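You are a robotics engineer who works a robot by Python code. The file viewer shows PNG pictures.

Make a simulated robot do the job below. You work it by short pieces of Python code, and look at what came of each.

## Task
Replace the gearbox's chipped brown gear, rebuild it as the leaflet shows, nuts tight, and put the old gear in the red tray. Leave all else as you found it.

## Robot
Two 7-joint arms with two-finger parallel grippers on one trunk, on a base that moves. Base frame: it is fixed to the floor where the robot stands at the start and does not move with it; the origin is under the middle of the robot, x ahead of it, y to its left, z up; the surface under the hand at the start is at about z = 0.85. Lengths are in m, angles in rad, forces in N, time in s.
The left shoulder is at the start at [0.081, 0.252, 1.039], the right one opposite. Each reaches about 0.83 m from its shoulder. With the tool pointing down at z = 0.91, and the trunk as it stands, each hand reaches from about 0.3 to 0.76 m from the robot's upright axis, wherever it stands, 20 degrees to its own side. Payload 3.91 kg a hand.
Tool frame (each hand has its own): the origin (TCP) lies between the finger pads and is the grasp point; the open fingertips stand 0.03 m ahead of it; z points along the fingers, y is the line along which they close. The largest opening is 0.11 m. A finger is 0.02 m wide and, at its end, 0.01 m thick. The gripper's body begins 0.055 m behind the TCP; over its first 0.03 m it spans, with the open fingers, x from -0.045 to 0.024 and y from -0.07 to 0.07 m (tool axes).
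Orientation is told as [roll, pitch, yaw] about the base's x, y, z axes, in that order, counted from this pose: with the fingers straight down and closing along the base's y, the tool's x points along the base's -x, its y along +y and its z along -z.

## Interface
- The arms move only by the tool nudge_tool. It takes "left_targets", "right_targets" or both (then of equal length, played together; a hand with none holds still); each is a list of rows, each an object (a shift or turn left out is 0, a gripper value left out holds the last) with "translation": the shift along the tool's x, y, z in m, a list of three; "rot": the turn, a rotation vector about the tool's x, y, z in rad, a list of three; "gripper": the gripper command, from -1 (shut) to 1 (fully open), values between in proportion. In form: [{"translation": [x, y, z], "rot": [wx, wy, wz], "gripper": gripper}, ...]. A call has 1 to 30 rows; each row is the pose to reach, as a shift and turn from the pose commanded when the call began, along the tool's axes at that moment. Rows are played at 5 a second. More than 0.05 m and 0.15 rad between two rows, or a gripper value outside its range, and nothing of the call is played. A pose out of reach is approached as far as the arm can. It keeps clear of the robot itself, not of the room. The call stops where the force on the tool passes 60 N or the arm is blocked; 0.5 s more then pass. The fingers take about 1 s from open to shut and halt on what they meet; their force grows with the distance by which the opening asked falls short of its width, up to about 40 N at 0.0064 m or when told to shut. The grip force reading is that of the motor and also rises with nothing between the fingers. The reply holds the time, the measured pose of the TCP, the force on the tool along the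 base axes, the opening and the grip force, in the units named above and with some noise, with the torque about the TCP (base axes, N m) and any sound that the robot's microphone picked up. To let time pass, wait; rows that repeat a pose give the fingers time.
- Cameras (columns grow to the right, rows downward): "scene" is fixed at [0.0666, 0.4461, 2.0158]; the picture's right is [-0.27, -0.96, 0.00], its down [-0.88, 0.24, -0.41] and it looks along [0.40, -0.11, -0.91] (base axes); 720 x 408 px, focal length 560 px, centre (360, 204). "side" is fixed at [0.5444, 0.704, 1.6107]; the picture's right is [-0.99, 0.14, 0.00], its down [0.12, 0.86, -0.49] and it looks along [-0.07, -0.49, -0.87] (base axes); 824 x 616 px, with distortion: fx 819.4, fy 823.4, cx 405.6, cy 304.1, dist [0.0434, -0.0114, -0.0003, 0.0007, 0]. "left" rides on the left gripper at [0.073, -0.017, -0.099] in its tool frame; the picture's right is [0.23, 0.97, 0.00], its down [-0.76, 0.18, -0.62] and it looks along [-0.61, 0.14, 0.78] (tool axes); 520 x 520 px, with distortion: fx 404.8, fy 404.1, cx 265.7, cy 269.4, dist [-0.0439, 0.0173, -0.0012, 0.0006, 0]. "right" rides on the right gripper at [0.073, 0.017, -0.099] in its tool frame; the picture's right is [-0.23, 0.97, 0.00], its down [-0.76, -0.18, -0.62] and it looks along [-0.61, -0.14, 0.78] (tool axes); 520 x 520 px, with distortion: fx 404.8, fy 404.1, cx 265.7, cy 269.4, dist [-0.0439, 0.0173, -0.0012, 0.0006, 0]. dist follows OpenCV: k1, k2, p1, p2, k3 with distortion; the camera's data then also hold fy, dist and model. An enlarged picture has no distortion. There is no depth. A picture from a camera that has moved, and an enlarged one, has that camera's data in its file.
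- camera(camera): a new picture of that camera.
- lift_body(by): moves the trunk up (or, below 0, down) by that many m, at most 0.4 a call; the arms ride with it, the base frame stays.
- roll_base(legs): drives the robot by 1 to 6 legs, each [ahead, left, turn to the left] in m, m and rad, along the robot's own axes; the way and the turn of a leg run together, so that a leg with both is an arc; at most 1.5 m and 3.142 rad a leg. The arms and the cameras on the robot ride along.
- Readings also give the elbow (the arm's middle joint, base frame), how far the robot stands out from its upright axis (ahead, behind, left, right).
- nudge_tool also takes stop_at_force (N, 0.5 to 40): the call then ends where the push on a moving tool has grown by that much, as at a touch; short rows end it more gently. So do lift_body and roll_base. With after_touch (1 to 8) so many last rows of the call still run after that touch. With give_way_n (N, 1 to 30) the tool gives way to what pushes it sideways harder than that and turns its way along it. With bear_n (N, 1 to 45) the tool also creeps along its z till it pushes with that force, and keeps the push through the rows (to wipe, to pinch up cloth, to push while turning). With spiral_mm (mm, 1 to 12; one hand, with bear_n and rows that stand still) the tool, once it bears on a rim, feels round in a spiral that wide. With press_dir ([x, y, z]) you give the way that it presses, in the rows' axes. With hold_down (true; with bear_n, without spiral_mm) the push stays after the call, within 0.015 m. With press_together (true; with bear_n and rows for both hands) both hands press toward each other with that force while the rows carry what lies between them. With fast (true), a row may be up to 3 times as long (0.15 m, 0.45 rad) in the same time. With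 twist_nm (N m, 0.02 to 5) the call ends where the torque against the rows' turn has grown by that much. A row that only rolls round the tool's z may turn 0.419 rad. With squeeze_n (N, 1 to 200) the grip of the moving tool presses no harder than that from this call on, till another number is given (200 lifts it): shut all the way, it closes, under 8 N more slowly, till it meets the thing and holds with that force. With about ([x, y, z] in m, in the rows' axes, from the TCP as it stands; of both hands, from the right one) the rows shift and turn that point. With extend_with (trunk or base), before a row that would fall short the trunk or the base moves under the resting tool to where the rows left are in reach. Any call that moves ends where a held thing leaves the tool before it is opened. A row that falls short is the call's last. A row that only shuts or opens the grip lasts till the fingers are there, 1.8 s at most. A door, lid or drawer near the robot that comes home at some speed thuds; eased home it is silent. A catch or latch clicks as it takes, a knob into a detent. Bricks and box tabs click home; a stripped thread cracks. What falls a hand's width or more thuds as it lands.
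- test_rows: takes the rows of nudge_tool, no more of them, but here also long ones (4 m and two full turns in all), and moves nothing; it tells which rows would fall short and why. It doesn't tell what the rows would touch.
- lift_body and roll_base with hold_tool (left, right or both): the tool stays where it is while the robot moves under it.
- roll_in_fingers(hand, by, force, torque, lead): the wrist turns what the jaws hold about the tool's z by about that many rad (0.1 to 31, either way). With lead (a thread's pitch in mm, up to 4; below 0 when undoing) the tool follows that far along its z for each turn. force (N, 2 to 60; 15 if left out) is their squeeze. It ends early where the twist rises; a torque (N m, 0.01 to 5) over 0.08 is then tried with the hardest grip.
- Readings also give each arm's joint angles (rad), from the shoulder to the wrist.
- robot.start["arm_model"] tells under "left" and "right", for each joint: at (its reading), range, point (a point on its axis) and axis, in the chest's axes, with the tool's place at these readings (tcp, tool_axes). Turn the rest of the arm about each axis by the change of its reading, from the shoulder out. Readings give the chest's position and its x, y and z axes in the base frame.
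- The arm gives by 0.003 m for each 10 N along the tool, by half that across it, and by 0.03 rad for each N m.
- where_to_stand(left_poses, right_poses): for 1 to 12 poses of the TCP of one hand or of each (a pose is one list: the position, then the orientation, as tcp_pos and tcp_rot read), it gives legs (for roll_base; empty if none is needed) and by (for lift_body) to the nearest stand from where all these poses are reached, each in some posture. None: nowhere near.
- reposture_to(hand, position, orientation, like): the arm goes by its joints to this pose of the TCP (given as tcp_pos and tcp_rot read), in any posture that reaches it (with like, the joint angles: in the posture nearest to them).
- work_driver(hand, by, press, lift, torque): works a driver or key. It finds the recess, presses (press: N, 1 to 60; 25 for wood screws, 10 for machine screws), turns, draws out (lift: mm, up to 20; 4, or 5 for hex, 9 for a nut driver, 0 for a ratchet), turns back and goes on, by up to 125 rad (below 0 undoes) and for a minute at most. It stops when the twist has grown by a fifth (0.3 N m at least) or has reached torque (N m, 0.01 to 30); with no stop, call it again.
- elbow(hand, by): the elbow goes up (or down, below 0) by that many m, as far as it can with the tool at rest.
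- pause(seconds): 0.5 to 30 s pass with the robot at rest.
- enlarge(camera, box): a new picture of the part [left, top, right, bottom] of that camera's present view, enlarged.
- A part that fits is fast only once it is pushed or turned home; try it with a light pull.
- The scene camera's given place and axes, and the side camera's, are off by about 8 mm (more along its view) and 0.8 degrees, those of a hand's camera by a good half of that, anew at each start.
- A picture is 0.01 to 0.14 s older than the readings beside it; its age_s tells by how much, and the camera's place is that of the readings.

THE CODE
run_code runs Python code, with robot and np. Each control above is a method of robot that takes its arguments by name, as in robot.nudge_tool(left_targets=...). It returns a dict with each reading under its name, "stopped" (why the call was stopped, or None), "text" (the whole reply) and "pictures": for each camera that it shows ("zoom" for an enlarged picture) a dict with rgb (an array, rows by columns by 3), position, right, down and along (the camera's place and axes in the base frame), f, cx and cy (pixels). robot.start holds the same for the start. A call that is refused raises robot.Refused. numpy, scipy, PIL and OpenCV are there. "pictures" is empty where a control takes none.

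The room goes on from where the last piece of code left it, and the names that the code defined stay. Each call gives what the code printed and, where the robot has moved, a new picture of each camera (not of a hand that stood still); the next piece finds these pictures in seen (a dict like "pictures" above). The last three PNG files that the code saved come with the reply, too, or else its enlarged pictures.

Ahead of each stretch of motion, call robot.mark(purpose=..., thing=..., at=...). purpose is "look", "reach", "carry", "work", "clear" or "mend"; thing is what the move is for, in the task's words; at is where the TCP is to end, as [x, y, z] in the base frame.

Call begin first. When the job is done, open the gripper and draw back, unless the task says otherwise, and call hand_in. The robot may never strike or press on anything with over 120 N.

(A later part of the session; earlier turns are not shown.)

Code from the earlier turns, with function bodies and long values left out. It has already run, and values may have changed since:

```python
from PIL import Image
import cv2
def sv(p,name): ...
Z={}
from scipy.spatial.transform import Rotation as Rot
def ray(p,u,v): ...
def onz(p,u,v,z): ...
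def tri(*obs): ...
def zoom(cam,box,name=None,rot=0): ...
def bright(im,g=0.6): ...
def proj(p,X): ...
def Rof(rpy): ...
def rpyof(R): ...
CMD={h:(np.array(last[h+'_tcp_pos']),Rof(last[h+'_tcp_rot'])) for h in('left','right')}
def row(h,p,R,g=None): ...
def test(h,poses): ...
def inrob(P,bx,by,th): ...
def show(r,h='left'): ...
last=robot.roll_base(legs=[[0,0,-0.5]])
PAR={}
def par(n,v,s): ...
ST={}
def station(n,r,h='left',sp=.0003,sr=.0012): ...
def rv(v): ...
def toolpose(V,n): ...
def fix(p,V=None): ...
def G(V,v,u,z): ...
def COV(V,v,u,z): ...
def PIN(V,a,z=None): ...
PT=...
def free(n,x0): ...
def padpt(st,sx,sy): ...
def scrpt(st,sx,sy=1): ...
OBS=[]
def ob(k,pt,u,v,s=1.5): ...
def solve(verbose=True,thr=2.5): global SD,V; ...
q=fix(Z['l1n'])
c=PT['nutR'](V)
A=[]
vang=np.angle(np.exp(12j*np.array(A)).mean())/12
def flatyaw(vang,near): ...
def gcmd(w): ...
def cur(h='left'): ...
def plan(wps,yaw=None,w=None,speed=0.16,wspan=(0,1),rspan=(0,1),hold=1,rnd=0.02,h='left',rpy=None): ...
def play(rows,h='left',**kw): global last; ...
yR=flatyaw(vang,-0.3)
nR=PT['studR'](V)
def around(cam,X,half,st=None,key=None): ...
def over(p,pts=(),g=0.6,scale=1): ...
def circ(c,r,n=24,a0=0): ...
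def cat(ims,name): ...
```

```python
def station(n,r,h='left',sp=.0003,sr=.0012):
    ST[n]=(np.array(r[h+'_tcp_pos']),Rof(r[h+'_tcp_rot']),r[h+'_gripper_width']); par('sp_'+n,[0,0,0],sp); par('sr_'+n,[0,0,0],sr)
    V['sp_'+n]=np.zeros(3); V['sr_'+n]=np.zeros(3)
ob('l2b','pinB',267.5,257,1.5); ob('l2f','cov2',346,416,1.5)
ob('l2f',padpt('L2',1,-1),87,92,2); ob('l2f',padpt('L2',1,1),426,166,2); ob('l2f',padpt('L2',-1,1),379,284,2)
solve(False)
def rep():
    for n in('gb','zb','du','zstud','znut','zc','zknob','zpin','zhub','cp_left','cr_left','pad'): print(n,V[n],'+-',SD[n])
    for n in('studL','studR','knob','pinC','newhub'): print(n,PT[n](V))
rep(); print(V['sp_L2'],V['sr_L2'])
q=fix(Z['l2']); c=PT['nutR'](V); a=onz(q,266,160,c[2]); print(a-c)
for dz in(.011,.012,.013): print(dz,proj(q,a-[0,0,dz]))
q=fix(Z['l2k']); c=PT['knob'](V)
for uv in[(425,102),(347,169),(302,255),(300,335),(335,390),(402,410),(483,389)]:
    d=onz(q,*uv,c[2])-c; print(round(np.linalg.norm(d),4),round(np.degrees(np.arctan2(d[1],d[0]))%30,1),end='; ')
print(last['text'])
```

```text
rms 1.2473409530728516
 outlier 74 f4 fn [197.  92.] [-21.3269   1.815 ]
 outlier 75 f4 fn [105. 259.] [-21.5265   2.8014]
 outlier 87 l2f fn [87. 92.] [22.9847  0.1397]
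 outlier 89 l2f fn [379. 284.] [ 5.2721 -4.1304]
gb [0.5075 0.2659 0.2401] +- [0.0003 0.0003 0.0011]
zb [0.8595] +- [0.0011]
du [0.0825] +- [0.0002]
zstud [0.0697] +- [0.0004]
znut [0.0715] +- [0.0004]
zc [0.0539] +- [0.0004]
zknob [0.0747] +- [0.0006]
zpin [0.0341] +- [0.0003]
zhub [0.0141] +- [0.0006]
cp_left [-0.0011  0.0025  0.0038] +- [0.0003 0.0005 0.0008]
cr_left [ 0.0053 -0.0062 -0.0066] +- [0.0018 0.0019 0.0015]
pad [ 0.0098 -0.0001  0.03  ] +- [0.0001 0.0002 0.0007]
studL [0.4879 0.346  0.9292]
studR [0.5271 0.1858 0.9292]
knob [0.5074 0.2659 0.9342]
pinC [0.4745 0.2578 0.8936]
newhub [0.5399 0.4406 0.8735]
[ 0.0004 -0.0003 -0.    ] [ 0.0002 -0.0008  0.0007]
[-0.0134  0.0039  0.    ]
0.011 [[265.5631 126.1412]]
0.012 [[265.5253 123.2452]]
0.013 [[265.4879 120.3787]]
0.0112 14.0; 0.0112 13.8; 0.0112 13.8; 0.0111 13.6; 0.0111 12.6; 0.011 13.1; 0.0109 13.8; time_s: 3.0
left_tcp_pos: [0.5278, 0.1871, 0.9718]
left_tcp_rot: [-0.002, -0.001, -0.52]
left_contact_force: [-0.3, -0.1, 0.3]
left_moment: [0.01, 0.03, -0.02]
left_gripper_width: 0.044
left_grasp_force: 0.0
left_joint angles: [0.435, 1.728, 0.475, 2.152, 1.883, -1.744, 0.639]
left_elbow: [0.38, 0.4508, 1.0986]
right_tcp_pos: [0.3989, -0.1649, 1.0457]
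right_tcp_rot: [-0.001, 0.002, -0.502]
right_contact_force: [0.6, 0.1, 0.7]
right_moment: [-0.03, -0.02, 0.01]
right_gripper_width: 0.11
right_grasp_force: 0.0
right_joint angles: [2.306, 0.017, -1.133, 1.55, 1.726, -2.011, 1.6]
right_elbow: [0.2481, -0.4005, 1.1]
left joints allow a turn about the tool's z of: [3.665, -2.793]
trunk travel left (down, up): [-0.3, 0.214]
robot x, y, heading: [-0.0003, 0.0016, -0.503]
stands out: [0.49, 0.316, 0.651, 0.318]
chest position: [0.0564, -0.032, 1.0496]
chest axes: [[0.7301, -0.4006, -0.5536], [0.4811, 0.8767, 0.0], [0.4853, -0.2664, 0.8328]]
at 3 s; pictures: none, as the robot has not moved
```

```python
PAR['pad'][2]=np.array([.001,.003,.002])
solve(False); rep(); print([ (V['sp_'+k],V['sr_'+k]) for k in('L0','L1','L2')])
```

```text
rms 1.2354545271014516
 outlier 74 f4 fn [197.  92.] [-20.142    1.9798]
 outlier 75 f4 fn [105. 259.] [-20.3885   2.9414]
 outlier 87 l2f fn [87. 92.] [22.7004  0.0796]
 outlier 88 l2f fn [426. 166.] [ 5.0542 -3.1469]
 outlier 89 l2f fn [379. 284.] [ 5.9041 -4.0419]
gb [0.5075 0.2659 0.2401] +- [0.0003 0.0003 0.0012]
zb [0.8595] +- [0.0019]
du [0.0825] +- [0.0002]
zstud [0.0697] +- [0.0004]
znut [0.0716] +- [0.0004]
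zc [0.0539] +- [0.0004]
zknob [0.0747] +- [0.0006]
zpin [0.0341] +- [0.0003]
zhub [0.0141] +- [0.0006]
cp_left [-0.0012  0.0026  0.0038] +- [0.0003 0.0011 0.0015]
cr_left [ 0.0054 -0.0062 -0.0065] +- [0.0018 0.0019 0.0015]
pad [ 0.0098 -0.      0.0298] +- [0.0001 0.0002 0.0017]
studL [0.4879 0.346  0.9293]
studR [0.5271 0.1858 0.9293]
knob [0.5074 0.2659 0.9343]
pinC [0.4745 0.2578 0.8936]
newhub [0.5399 0.4405 0.8736]
[(array([0.0002, 0.    , 0.0001]), array([-0.0011, -0.0006,  0.0001])), (array([-0.0007,  0.0004, -0.0002]), array([ 0.0009,  0.0008, -0.0008])), (array([ 0.0004, -0.0003, -0.    ]), array([ 0.0002, -0.0008,  0.0007]))]
at 3 s; pictures: none, as the robot has not moved
```

```python
def fk(r,h='left'):
    m=robot.start['arm_model'][h]; p=np.array(m['tcp']); R=np.array(m['tool_axes']).T
    dq=np.array(r[h+'_joint angles'])-m['at']
    for i in range(6,-1,-1):
        a=np.array(m['axis'][i]); D=rv(a/np.linalg.norm(a)*dq[i]); o=np.array(m['point'][i]); p=o+D@(p-o); R=D@R
    C=np.array(r['chest axes']).T
    return np.array(r['chest position'])+C@p,C@R
def camR(p): return np.stack([p['right'],p['down'],p['along']],1)
for st,k,r in(('L0','l',robot.start),('L1','l1a',{'left_joint angles':[0.452, 1.895, 0.572, 1.864, 2.019, -1.866, 0.478],'chest position':[0.0565, -0.0323, 1.0496],'chest axes':[[0.7298, -0.4008, -0.5538], [0.4815, 0.8764, 0.0003], [0.4853, -0.2669, 0.8326]]}),('L2','l2',last)):
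    p,R,w=ST[st]; pf,Rf=fk(r)
    print(st,'read',p,rpyof(R),'fk',pf,rpyof(Rf))
    print('   cam in read',R.T@(Z[k]['position']-p),'in fk',Rf.T@(Z[k]['position']-pf)); print((R.T@camR(Z[k])).T.ravel(),'\n',(Rf.T@camR(Z[k])).T.ravel())
print(last['pictures'].keys(),[ (p['position'],p['age_s']) for p in last['pictures'].values()])
print(Z['l2']['position'],Z['l2f']['position'],seen['left']['position'])
print(robot.camera(camera='right')['pictures']['right']['position'],fk(last,'right')[0])
```

```text
L0 read [0.3917 0.453  1.0664] [-0.001  0.     0.002] fk [0.3928 0.4535 1.0668] [ 0.     -0.0009  0.001 ]
   cam in read [ 0.0732 -0.0165 -0.0978] in fk [ 0.0742 -0.0169 -0.0974]
[ 0.2258  0.9743 -0.0028 -0.7616  0.1748 -0.6242 -0.6076  0.143   0.7813] 
 [ 0.2267  0.974  -0.002  -0.762   0.1762 -0.6233 -0.6068  0.1427  0.782 ]
L1 read [0.5626 0.2071 1.0658] [ 0.002  0.002 -0.501] fk [0.5625 0.2074 1.0663] [ 0.0034  0.0026 -0.5   ]
   cam in read [ 0.073  -0.0164 -0.1005] in fk [ 0.0728 -0.0164 -0.1   ]
[ 0.2267  0.9739 -0.0009 -0.7611  0.1767 -0.6242 -0.6077  0.1421  0.7814] 
 [ 0.2258  0.9741  0.0006 -0.7609  0.1768 -0.6244 -0.6084  0.1405  0.7811]
L2 read [0.5278 0.1871 0.9718] [-0.002 -0.001 -0.52 ] fk [0.5274 0.1846 0.9725] [-0.0036 -0.002  -0.5213]
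   cam in read [ 0.073  -0.0189 -0.0995] in fk [ 0.0738 -0.0168 -0.0989]
[ 0.2243  0.9746  0.0023 -0.7612  0.1767 -0.624  -0.6086  0.1382  0.7814] 
 [ 0.2255  0.9743  0.0006 -0.7616  0.1767 -0.6235 -0.6076  0.1402  0.7818]
dict_keys([]) []
[0.4551 0.2072 1.0713] [0.4551 0.2072 1.0713] [0.4551 0.2072 1.0713]
[ 0.3428 -0.1166  1.143 ] [ 0.3991 -0.1675  1.045 ]
at 3 s; pictures: none, as the robot has not moved
```

```python
ph=0.2297; th=np.arccos(0.782)
MC=np.array([[np.sin(ph),np.cos(ph),0],[-np.cos(th)*np.cos(ph),np.cos(th)*np.sin(ph),-np.sin(th)],[-np.sin(th)*np.cos(ph),np.sin(th)*np.sin(ph),np.cos(th)]]).T
OC=np.array([0.073,-0.0171,-0.099])
def toolfromcam(p):
    R=Rot.from_matrix(camR(p)@MC.T).as_matrix(); return p['position']-R@OC,R
def cur(h='left'): return toolfromcam(robot.camera(camera='left')['pictures']['left'])
def station(n,r=None,p=None,sp=.00015,sr=.0005):
    r=r or last
    P,R=cur() if p is None else toolfromcam(p)
    ST[n]=(P,R,r['left_gripper_width']); par('sp_'+n,[0,0,0],sp); par('sr_'+n,[0,0,0],sr)
    V['sp_'+n]=np.zeros(3); V['sr_'+n]=np.zeros(3); print(n,P,rpyof(R))
station('L0',robot.start,Z['l']); station('L1',robot.start,Z['l1a']); station('L2',last,Z['l2'])
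PAR['sp_R0'][2][:]=0.001
PAR['pad'][2]=np.array([.001,.002,.001])
solve(False); rep(); print([ (V['sp_'+k],V['sr_'+k]) for k in('L0','L1','L2')])
def show(r,h='left'):
    P,R=cur()
    print('t',r['time_s'],'stopped:',r['stopped'],'| pos',P,'rot',rpyof(R),'(read',r[h+'_tcp_pos'],') F',r[h+'_contact_force'],'M',r[h+'_moment'],'w',r[h+'_gripper_width'],'g',r[h+'_grasp_force'])
```

```text
L0 [0.3915 0.4538 1.0653] [ 0.0019 -0.0005  0.    ]
L1 [0.5631 0.2077 1.0674] [ 0.0031  0.0011 -0.502 ]
L2 [0.5269 0.185  0.9724] [-0.004  -0.0025 -0.5235]
rms 0.6085220605222023
gb [0.5083 0.2658 0.2397] +- [0.0003 0.0002 0.001 ]
zb [0.8568] +- [0.0013]
du [0.0831] +- [0.0002]
zstud [0.0698] +- [0.0004]
znut [0.0716] +- [0.0004]
zc [0.0539] +- [0.0004]
zknob [0.0747] +- [0.0005]
zpin [0.0342] +- [0.0003]
zhub [0.0138] +- [0.0005]
cp_left [-0.0023  0.0022  0.0052] +- [0.0003 0.0006 0.001 ]
cr_left [ 0.0059 -0.002  -0.0035] +- [0.0014 0.0017 0.0012]
pad [0.0097 0.0007 0.03  ] +- [0.0001 0.0002 0.001 ]
studL [0.4886 0.3465 0.9267]
studR [0.528  0.1851 0.9267]
knob [0.5082 0.2658 0.9316]
pinC [0.4751 0.2576 0.891 ]
newhub [0.5409 0.4413 0.8706]
[(array([0.0001, 0.0001, 0.0001]), array([-0.    , -0.0003,  0.0002])), (array([-0.0004,  0.0002, -0.0001]), array([ 0.0002,  0.0005, -0.0002])), (array([ 0.0003, -0.0002,  0.    ]), array([-0.0002, -0.0003,  0.0001]))]
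at 3 s; pictures: none, as the robot has not moved
```

```python
nR=PT['studR'](V)
play(plan([[nR[0],nR[1],0.945]],yaw=yR,speed=0.08))
station('L3'); around('left',nR,87,'L3','l3')
def roll(**kw):
    global last
    last=robot.roll_in_fingers(hand='left',**kw); show(last)
    for l in last['text'].split('\n'):
        if not l.startswith(('time_s','left_','right_','trunk','robot x','stands','chest')): print('  >',l)
robot.mark(purpose='work',thing='right nut',at=[nR[0],nR[1],0.946])
roll(by=-6.28,force=20,torque=1.0,lead=-1.0)
station('L4'); around('left',nR,87,'L4','l4')
cat([over(Z['l3'],['nutR']),over(Z['l4'],['nutR']),over(around('side',nR+[0,0,.0],69,key='s6'),['nutR'])],'a.png')
```

```text
t 3.9 stopped: None | pos [0.5268 0.1851 0.9458] rot [ 0.0047  0.0003 -0.524 ] (read [0.5276, 0.1856, 0.947] ) F [-0.3, -0.5, 2.1] M [-0.01, -0.03, 0.0] w 0.044 g 0.1
  > left joints allow a turn about the tool's z of: [3.665, -2.443]
L3 [0.5268 0.1851 0.9458] [ 0.0047  0.0003 -0.524 ]
t 22.2 stopped: None | pos [0.5265 0.1865 0.9484] rot [ 0.0068  0.0049 -0.5201] (read [0.5262, 0.1859, 0.9485] ) F [0.8, 0.6, 0.7] M [-0.02, 0.01, 0.0] w 0.0421 g 0.0
  > fingers rolled: -6.283
  > strokes: 4
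L4 [0.5265 0.1865 0.9484] [ 0.0068  0.0049 -0.5201]
at 22 s; pictures: scene, left, side, a.png
```

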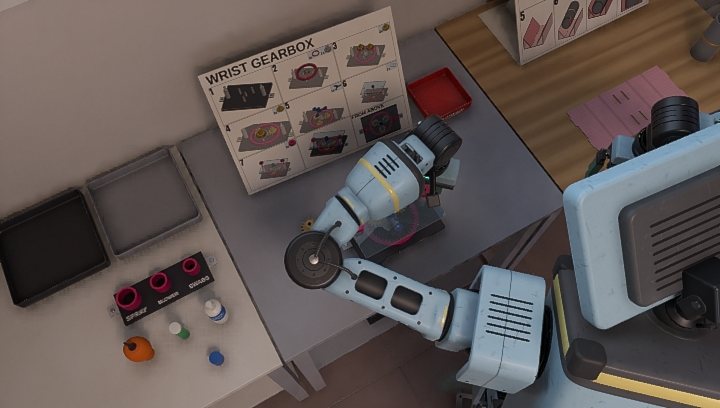

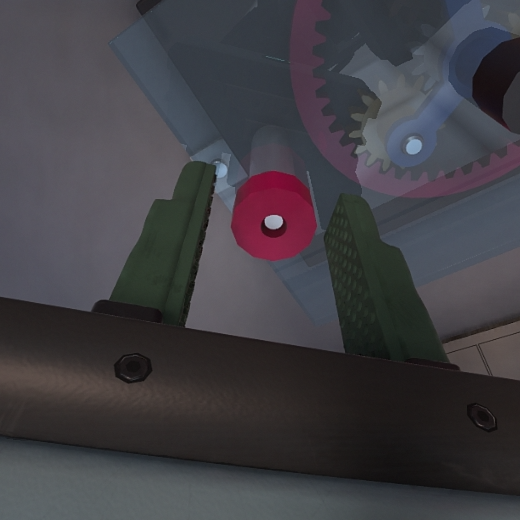

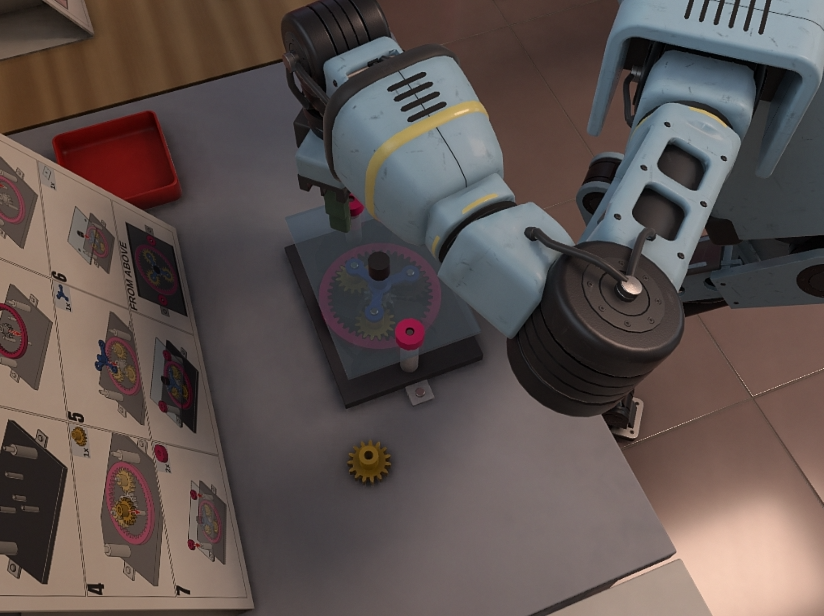

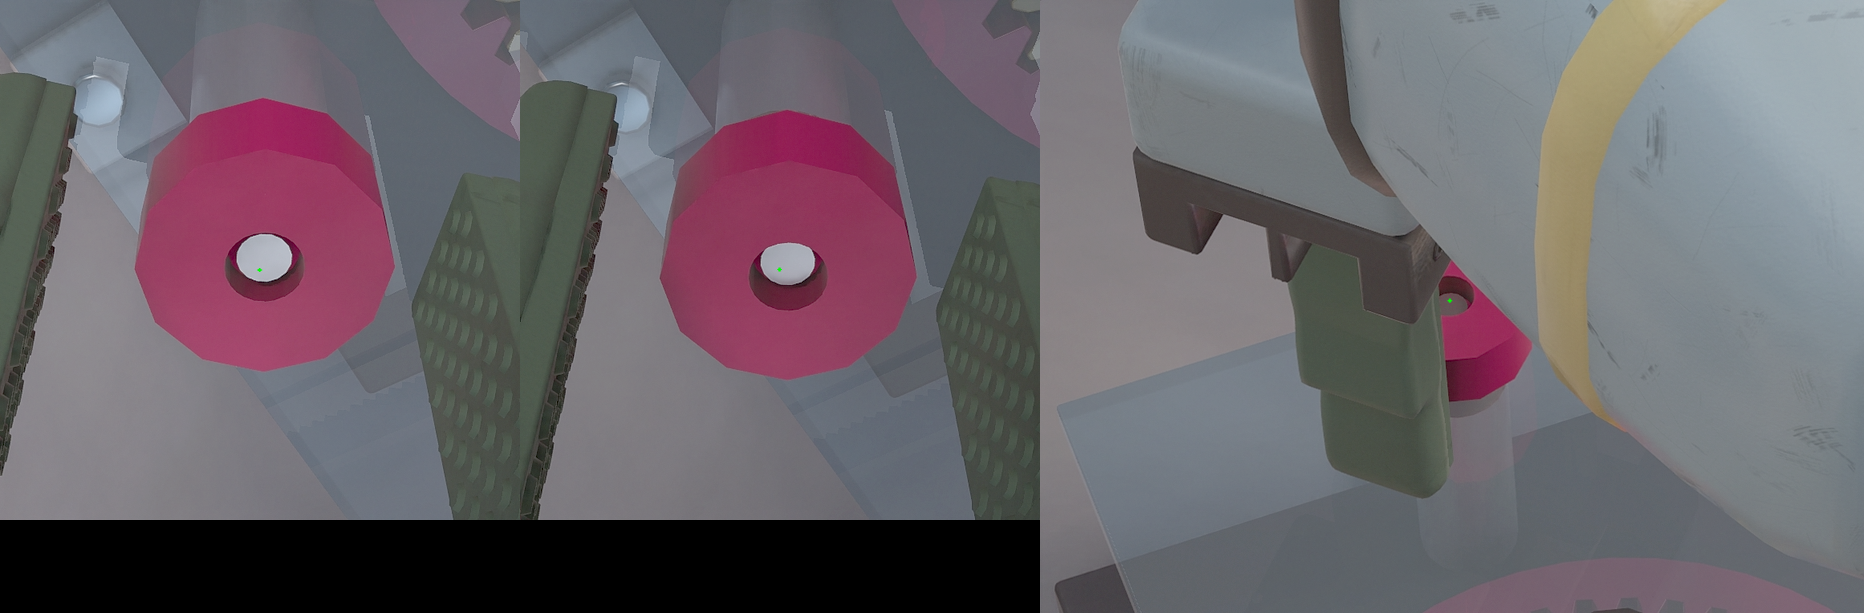

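```python
ob('l3','studR',264.5,257,1); ob('l3','nutR',264.5,267,1); ob('l3','boltR',98,101,1.5); ob('l4','studR',268,261.5,1.5)
robot.mark(purpose='work',thing='right nut',at=[nR[0],nR[1],0.952])
roll(by=-31,force=15,lead=-1.0)
station('L5'); around('left',nR,87,'L5','l5')
cat([over(Z['l5'],['nutR']),over(around('side',nR+[0,0,.0],69,key='s6'),['nutR'])],'a.png')
```

```text
t 76.2 stopped: it has come off its thread and is still held | pos [0.5274 0.1854 0.9557] rot [0.0111 0.0044 1.584 ] (read [0.5269, 0.1854, 0.9549] ) F [0.9, 0.1, -1.3] M [0.01, 0.01, -0.04] w 0.0269 g 12.0
  > fingers rolled: -20.944
  > strokes: 8
  > stopped: it has come off its thread and is still held
L5 [0.5274 0.1854 0.9557] [0.0111 0.0044 1.584 ]
at 76 s; pictures: scene, left, side, a.png
```

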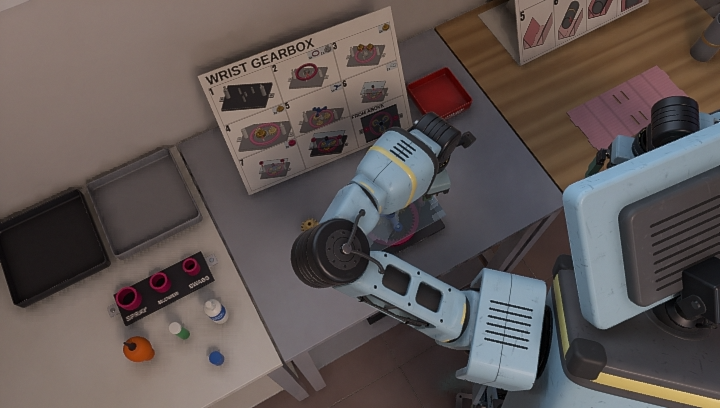

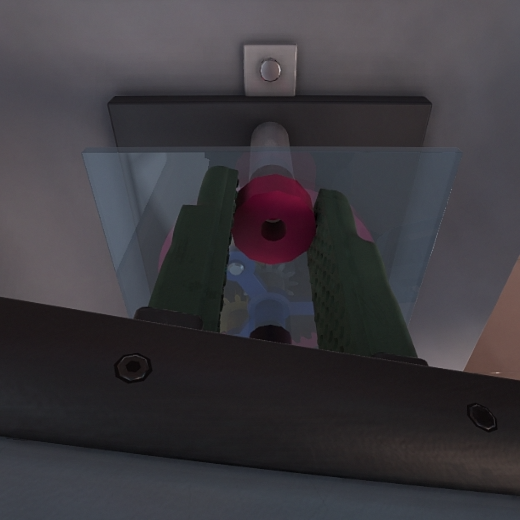

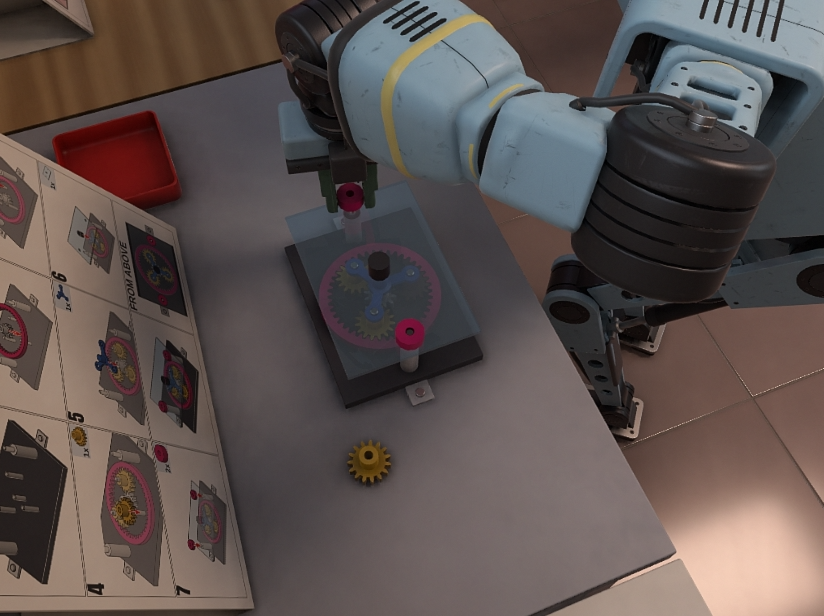

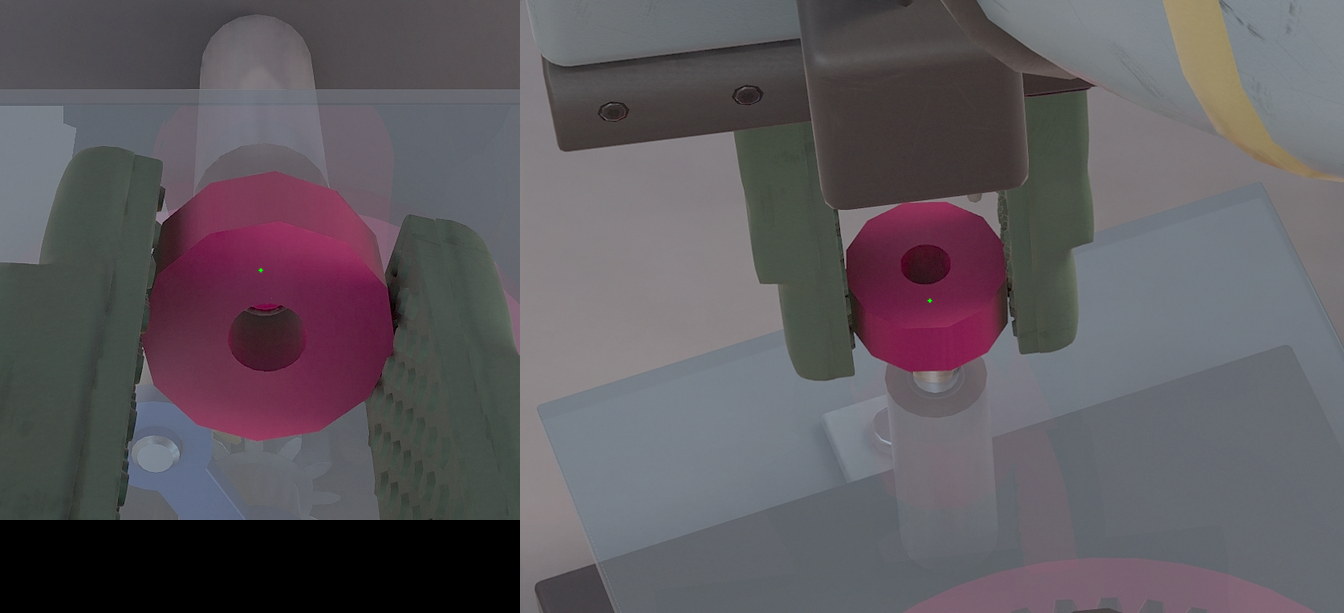

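```python
ims=[]
for n in('boltR','cov2','cov3','pinB'):
    around('left',PT[n](V),44,'L5','l5'+n); ims.append(over(Z['l5'+n],[n]))
cat(ims[:2],'a.png'); cat(ims[2:],'b.png'); print(last['text'])
```

```text
time_s: 76.2
left_tcp_pos: [0.5269, 0.1854, 0.9549]
left_tcp_rot: [0.013, 0.003, 1.586]
left_contact_force: [0.9, 0.1, -1.3]
left_moment: [0.01, 0.01, -0.04]
left_gripper_width: 0.0269
left_grasp_force: 12.0
left_joint angles: [0.665, 2.108, -0.045, 2.166, 2.061, -1.318, 2.581]
left_elbow: [0.3447, 0.4237, 1.2097]
right_tcp_pos: [0.3989, -0.1649, 1.0457]
right_tcp_rot: [-0.001, 0.002, -0.502]
right_contact_force: [0.0, -0.3, 0.6]
right_moment: [-0.01, 0.0, -0.02]
right_gripper_width: 0.11
right_grasp_force: 0.0
right_joint angles: [2.306, 0.017, -1.133, 1.55, 1.726, -2.011, 1.6]
right_elbow: [0.2481, -0.4005, 1.1]
trunk travel left (down, up): [-0.3, 0.214]
robot x, y, heading: [-0.0003, 0.0016, -0.503]
stands out: [0.49, 0.316, 0.618, 0.318]
chest position: [0.0565, -0.0319, 1.0496]
chest axes: [[0.7301, -0.4006, -0.5536], [0.4811, 0.8767, 0.0], [0.4853, -0.2663, 0.8328]]
fingers rolled: -20.944
strokes: 8
stopped: it has come off its thread and is still held
at 76 s; pictures: a.png, b.png
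```

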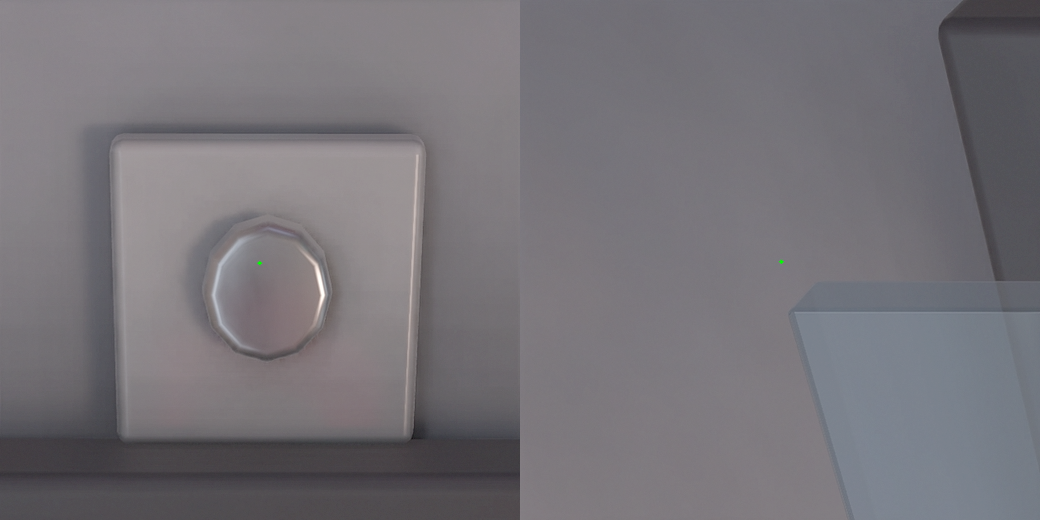

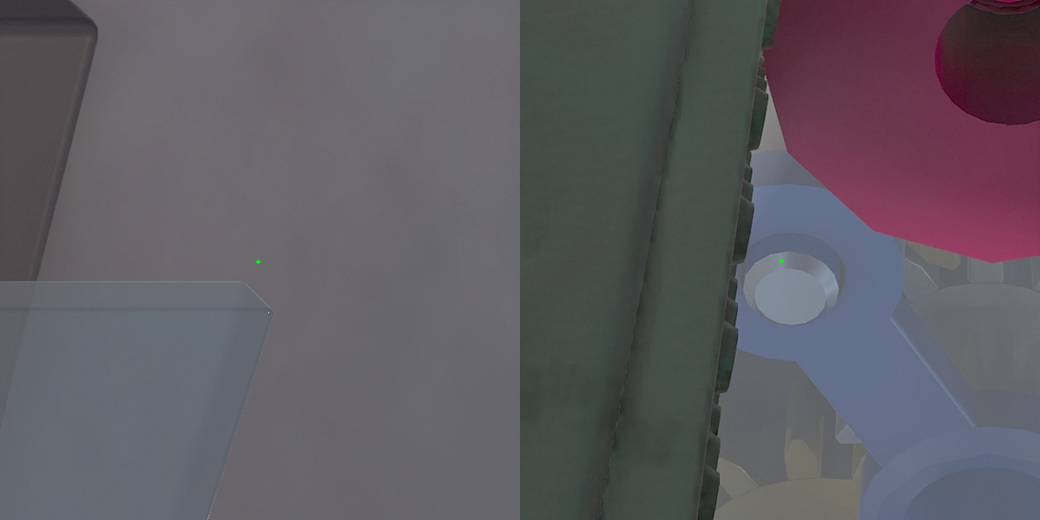

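```python
ob('l5boltR','boltR',268,293,2); ob('l5cov2','cov2',271,313,2); ob('l5cov2','b2',941-520,32,4); ob('l5cov3','cov3',271,312,2); ob('l5cov3','b3',96,33,4); ob('l5pinB','pinB',790.5-520,295,1.5)
ob('l5',padpt('L5',1,-1),163,160,2); ob('l5',padpt('L5',1,1),405,214,2)
ob('l3',padpt('L3',1,-1),77,87,2); ob('l3',padpt('L3',1,1),463,172,2); ob('l3',padpt('L3',-1,1),411,308,2)
solve(False); rep()
for k in('L0','L1','L2','L3','L4','L5'): print(k,V['sp_'+k],V['sr_'+k])
```

```text
rms 0.7265364784252432
 outlier 52 l0c cov1 [259. 469.] [1.1191 5.9894]
gb [0.5072 0.2665 0.2392] +- [0.0001 0.0001 0.0009]
zb [0.8595] +- [0.001]
du [0.0828] +- [0.0001]
zstud [0.0696] +- [0.0003]
znut [0.0715] +- [0.0003]
zc [0.0541] +- [0.0003]
zknob [0.0749] +- [0.0005]
zpin [0.0343] +- [0.0003]
zhub [0.0132] +- [0.0005]
cp_left [-0.0024  0.0023  0.0037] +- [0.0002 0.0006 0.0008]
cr_left [ 0.0055 -0.001  -0.0023] +- [0.0011 0.0012 0.0009]
pad [0.0098 0.001  0.03  ] +- [0.0001 0.0001 0.001 ]
studL [0.4876 0.3469 0.9291]
studR [0.5268 0.1861 0.9291]
knob [0.5071 0.2666 0.9344]
pinC [0.4741 0.2584 0.8938]
newhub [0.54   0.4415 0.8727]
L0 [0.0001 0.0001 0.0002] [-0.0002 -0.0009  0.0005]
L1 [-0.0006  0.0004 -0.0002] [ 0.0005  0.0008 -0.0002]
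L2 [0.0003 0.0002 0.0001] [ 0.0001 -0.0002  0.0001]
L3 [ 0.0003 -0.0002  0.0002] [-0.0001 -0.0001  0.    ]
L4 [-0.0001 -0.0002 -0.    ] [-0.  0. -0.]
L5 [ 0.     -0.0002 -0.0004] [-0.0001  0.     -0.0001]
at 76 s; pictures: none, as the robot has not moved
```

```python
X,e=tri((fix(Z['l5']),267,337),(fix(Z['s6']),925.5-520,263.5)); P,R=cur(); print('nut top',X,e,'in tool',R.T@(X-P))
nutR_tool=R.T@(X-P)
spotR=np.array([0.455,0.435])
rows=plan([[P[0],P[1],0.995],[spotR[0],spotR[1],0.985],[spotR[0],spotR[1],0.888]],yaw=0.0,rspan=(0.08,0.9),speed=0.2,rnd=0.03)
t=robot.test_rows(left_targets=rows)['text']; print(len(rows),t)
if 'every row' in t:
    robot.mark(purpose='carry',thing='right nut',at=[spotR[0],spotR[1],0.881])
    play(rows)
    station('L6'); P,R=cur()
    cat([over(around('left',P+R@nutR_tool,87,'L6','l6'),[P+R@nutR_tool]),over(around('side',P+R@nutR_tool,69,key='s7'),[P+R@nutR_tool]),over(around('side',PT['studR'](V),69,key='s8'),['studR'])],'a.png')
```

```text
nut top [0.5271 0.1857 0.9411] [0.0001, 0.0001] in tool [-0.0004  0.0001  0.0146]
23 every row is in reach
t 80.9 stopped: None | pos [0.4534 0.4351 0.8876] rot [-0.0008  0.0025  0.0037] (read [0.4536, 0.4362, 0.8872] ) F [-0.5, -0.1, 1.3] M [-0.02, -0.01, 0.0] w 0.0265 g 37.8
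  > left joints allow a turn about the tool's z of: [3.316, -2.967]
L6 [0.4534 0.4351 0.8876] [-0.0008  0.0025  0.0037]
at 81 s; pictures: scene, left, side
```

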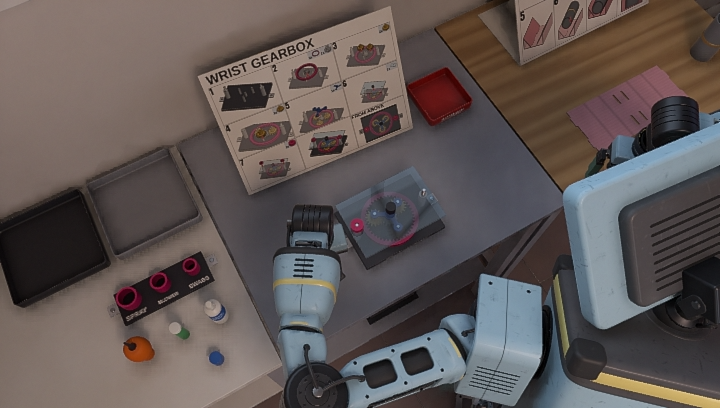

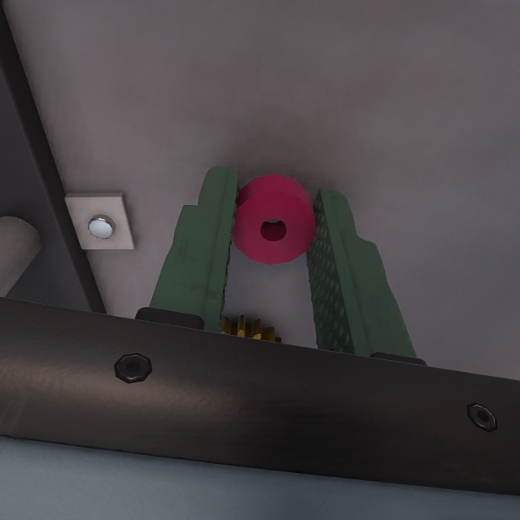

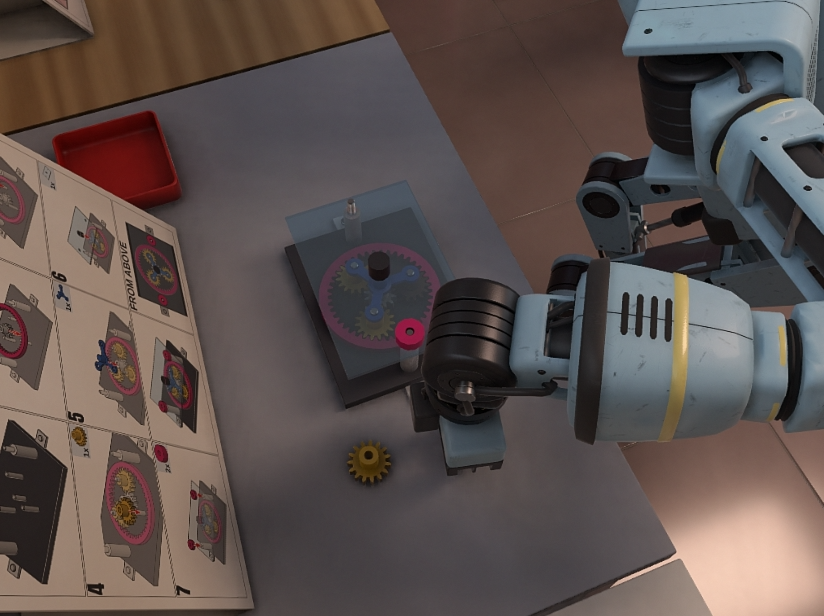

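```python
def line(goal,step=0.003,R=None):
    p0,Rc=cur(); CMD['left']=(p0,Rc); goal=np.array(goal,float); n=int(max(1,np.ceil(np.linalg.norm(goal-p0)/step)))
    rvec=np.zeros(3) if R is None else Rot.from_matrix(Rc.T@R).as_rotvec()
    return [row('left',p0+(goal-p0)*i/n,Rc@rv(rvec*i/n)) for i in range(1,n+1)]
play(line([0.4534,0.441,0.875],0.0025),stop_at_force=3)
cat([over(Z['l6'],['boltL']),over(Z['s8'],['studR'])],'b.png')
```

```text
t 82.5 stopped: stopped in row 6 (left hand): the force on the tool changed by as much as was asked; the commanded pose now lies on the row's line, as far along as the tool got | pos [0.4544 0.4398 0.8803] rot [0.0004 0.002  0.0055] (read [0.4546, 0.4396, 0.8797] ) F [0.0, 0.4, 0.3] M [-0.01, 0.0, 0.04] w 0.0265 g 38.1
  > left joints allow a turn about the tool's z of: [3.316, -3.142]
  > stopped in row 6 (left hand): the force on the tool changed by as much as was asked; the commanded pose now lies on the row's line, as far along as the tool got
at 83 s; pictures: scene, left, side, b.png
```

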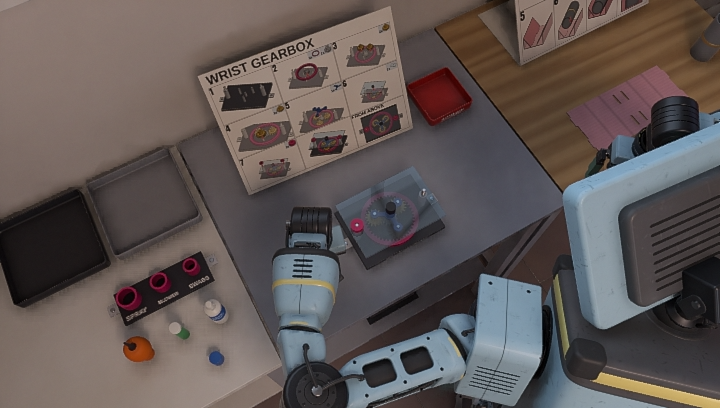

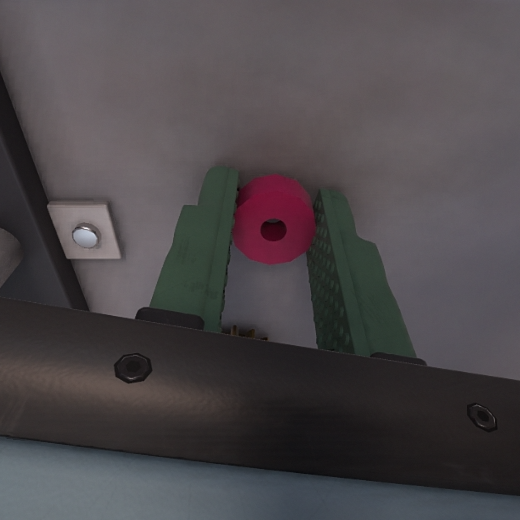

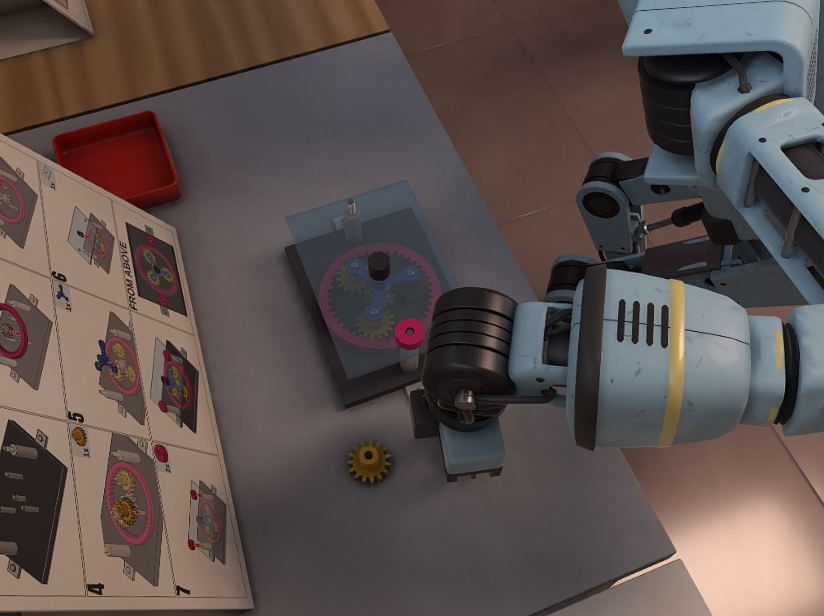

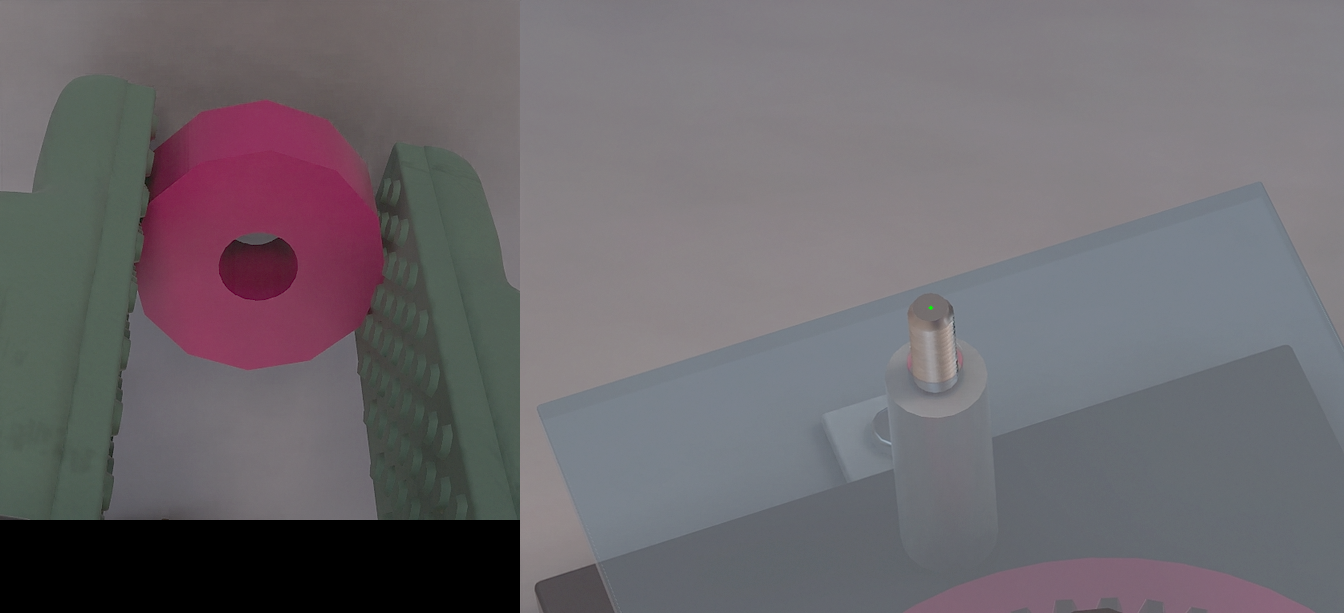

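```python
station('L7'); around('left',PT['boltL'](V),44,'L7','l7')
def grip(w,dz=0,n=1,**kw):
    g=-1 if w is None else gcmd(w)
    return play([{'gripper':g,'translation':[0,0,-dz]} if dz else {'gripper':g}]*n,**kw)
P,R=cur(); spotR=(P+R@nutR_tool)[:2]
robot.mark(purpose='clear',thing='right nut',at=P.tolist())
grip(0.042)
station('L8'); around('left',[*spotR,0.862],87,'L8','l8')
nL=PT['studL'](V)
robot.mark(purpose='reach',thing='left nut',at=[nL[0],nL[1],0.948])
play(plan([[P[0],P[1],0.985],[nL[0],nL[1],0.985],[nL[0],nL[1],0.948]],yaw=-0.021,rnd=0.025))
station('L9'); around('left',nL,87,'L9','l9')
cat([over(Z['l7'],['boltL']),over(Z['l8'],[[*spotR,0.862]]),over(Z['l9'],['nutL'])],'a.png')
```

```text
L7 [0.4544 0.4398 0.8803] [0.0004 0.002  0.0055]
t 83.2 stopped: None | pos [0.4544 0.4399 0.8803] rot [0.0005 0.0021 0.0055] (read [0.4545, 0.4396, 0.8797] ) F [0.2, 0.3, -0.5] M [0.0, -0.02, 0.02] w 0.0418 g 0.0
  > left joints allow a turn about the tool's z of: [3.316, -3.142]
L8 [0.4544 0.4399 0.8803] [0.0005 0.0021 0.0055]
t 85.7 stopped: None | pos [0.4872 0.3455 0.9481] rot [ 0.0035  0.0009 -0.0224] (read [0.4873, 0.3448, 0.9491] ) F [0.6, 0.7, 0.0] M [0.0, -0.01, 0.01] w 0.0418 g 0.0
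  > left joints allow a turn about the tool's z of: [3.665, -2.618]
L9 [0.4872 0.3455 0.9481] [ 0.0035  0.0009 -0.0224]
at 86 s; pictures: scene, left, side, a.png
```

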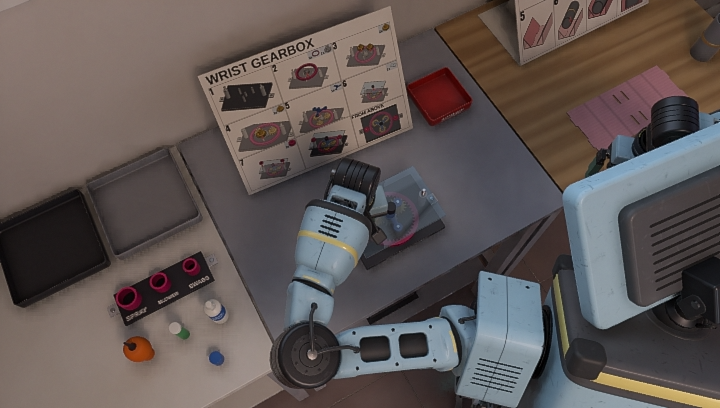

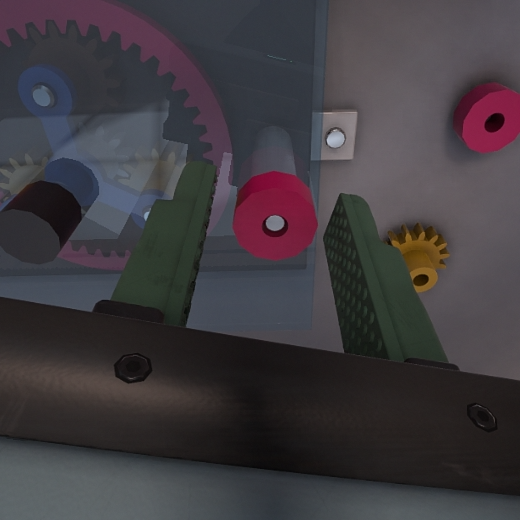

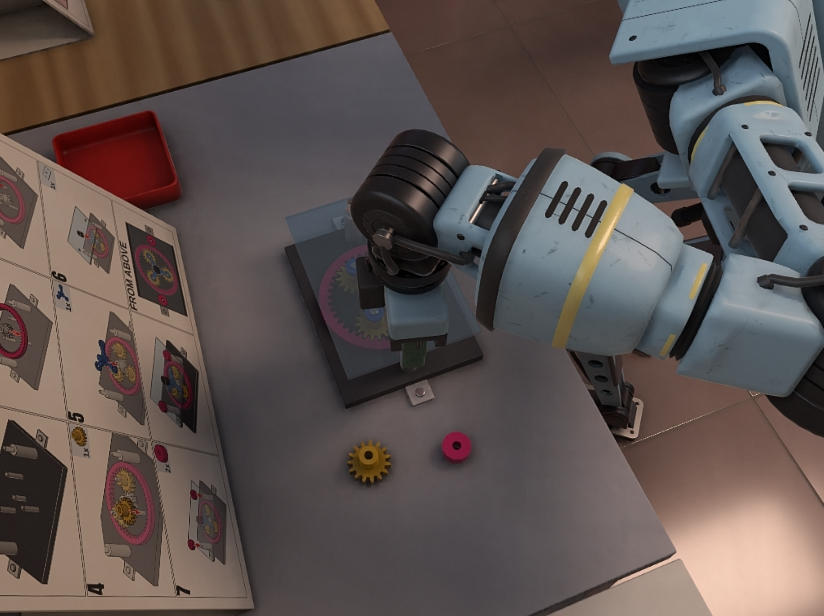

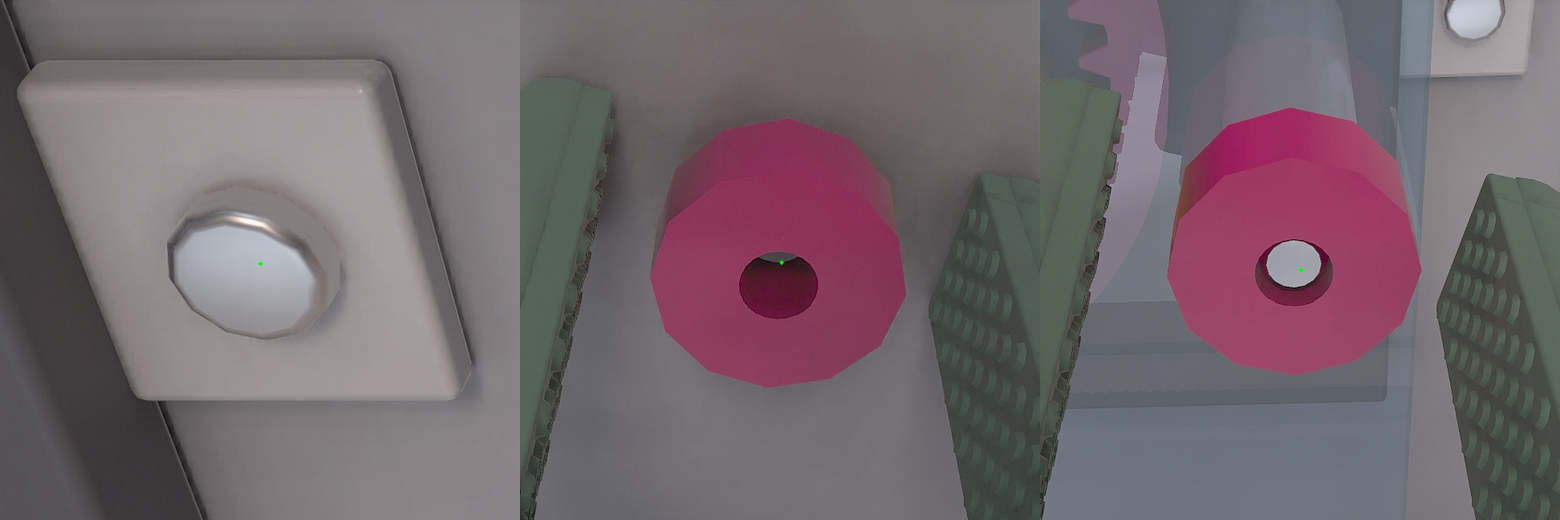

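```python
ob('l7','boltL',243,280,3); ob('l9','studL',1294-1040,263,1); ob('l9','nutL',1294-1040,273,1); ob('l9','boltL',1475-1040,16,1.5)
X=[*spotR,0.862]
cat([over(around('left',X,44,'L9','l9n'),[X]),over(around('side',X,69,key='s9'),[X])],'a.png')
cat([over(around('left',PT['pinC'](V),44,'L9','l9c'),['pinC']),over(around('left',PT['newhub'](V),55,'L9','l9g'),['newhub']),over(around('left',PT['knob'](V),55,'L9','l9k'),['knob',circ(PT['knob'](V),.011,12,V['gb'][2])])],'b.png')
z=around('left',PIN(V,180,0.01),85,'L9','l9old'); im=z['rgb'].astype(float); im=np.clip((im-35)*4.5,0,255).astype(np.uint8); Image.fromarray(im).resize((1040,1040),Image.BICUBIC).save('c.png')
```

```text
at 86 s; pictures: a.png, b.png, c.png
```

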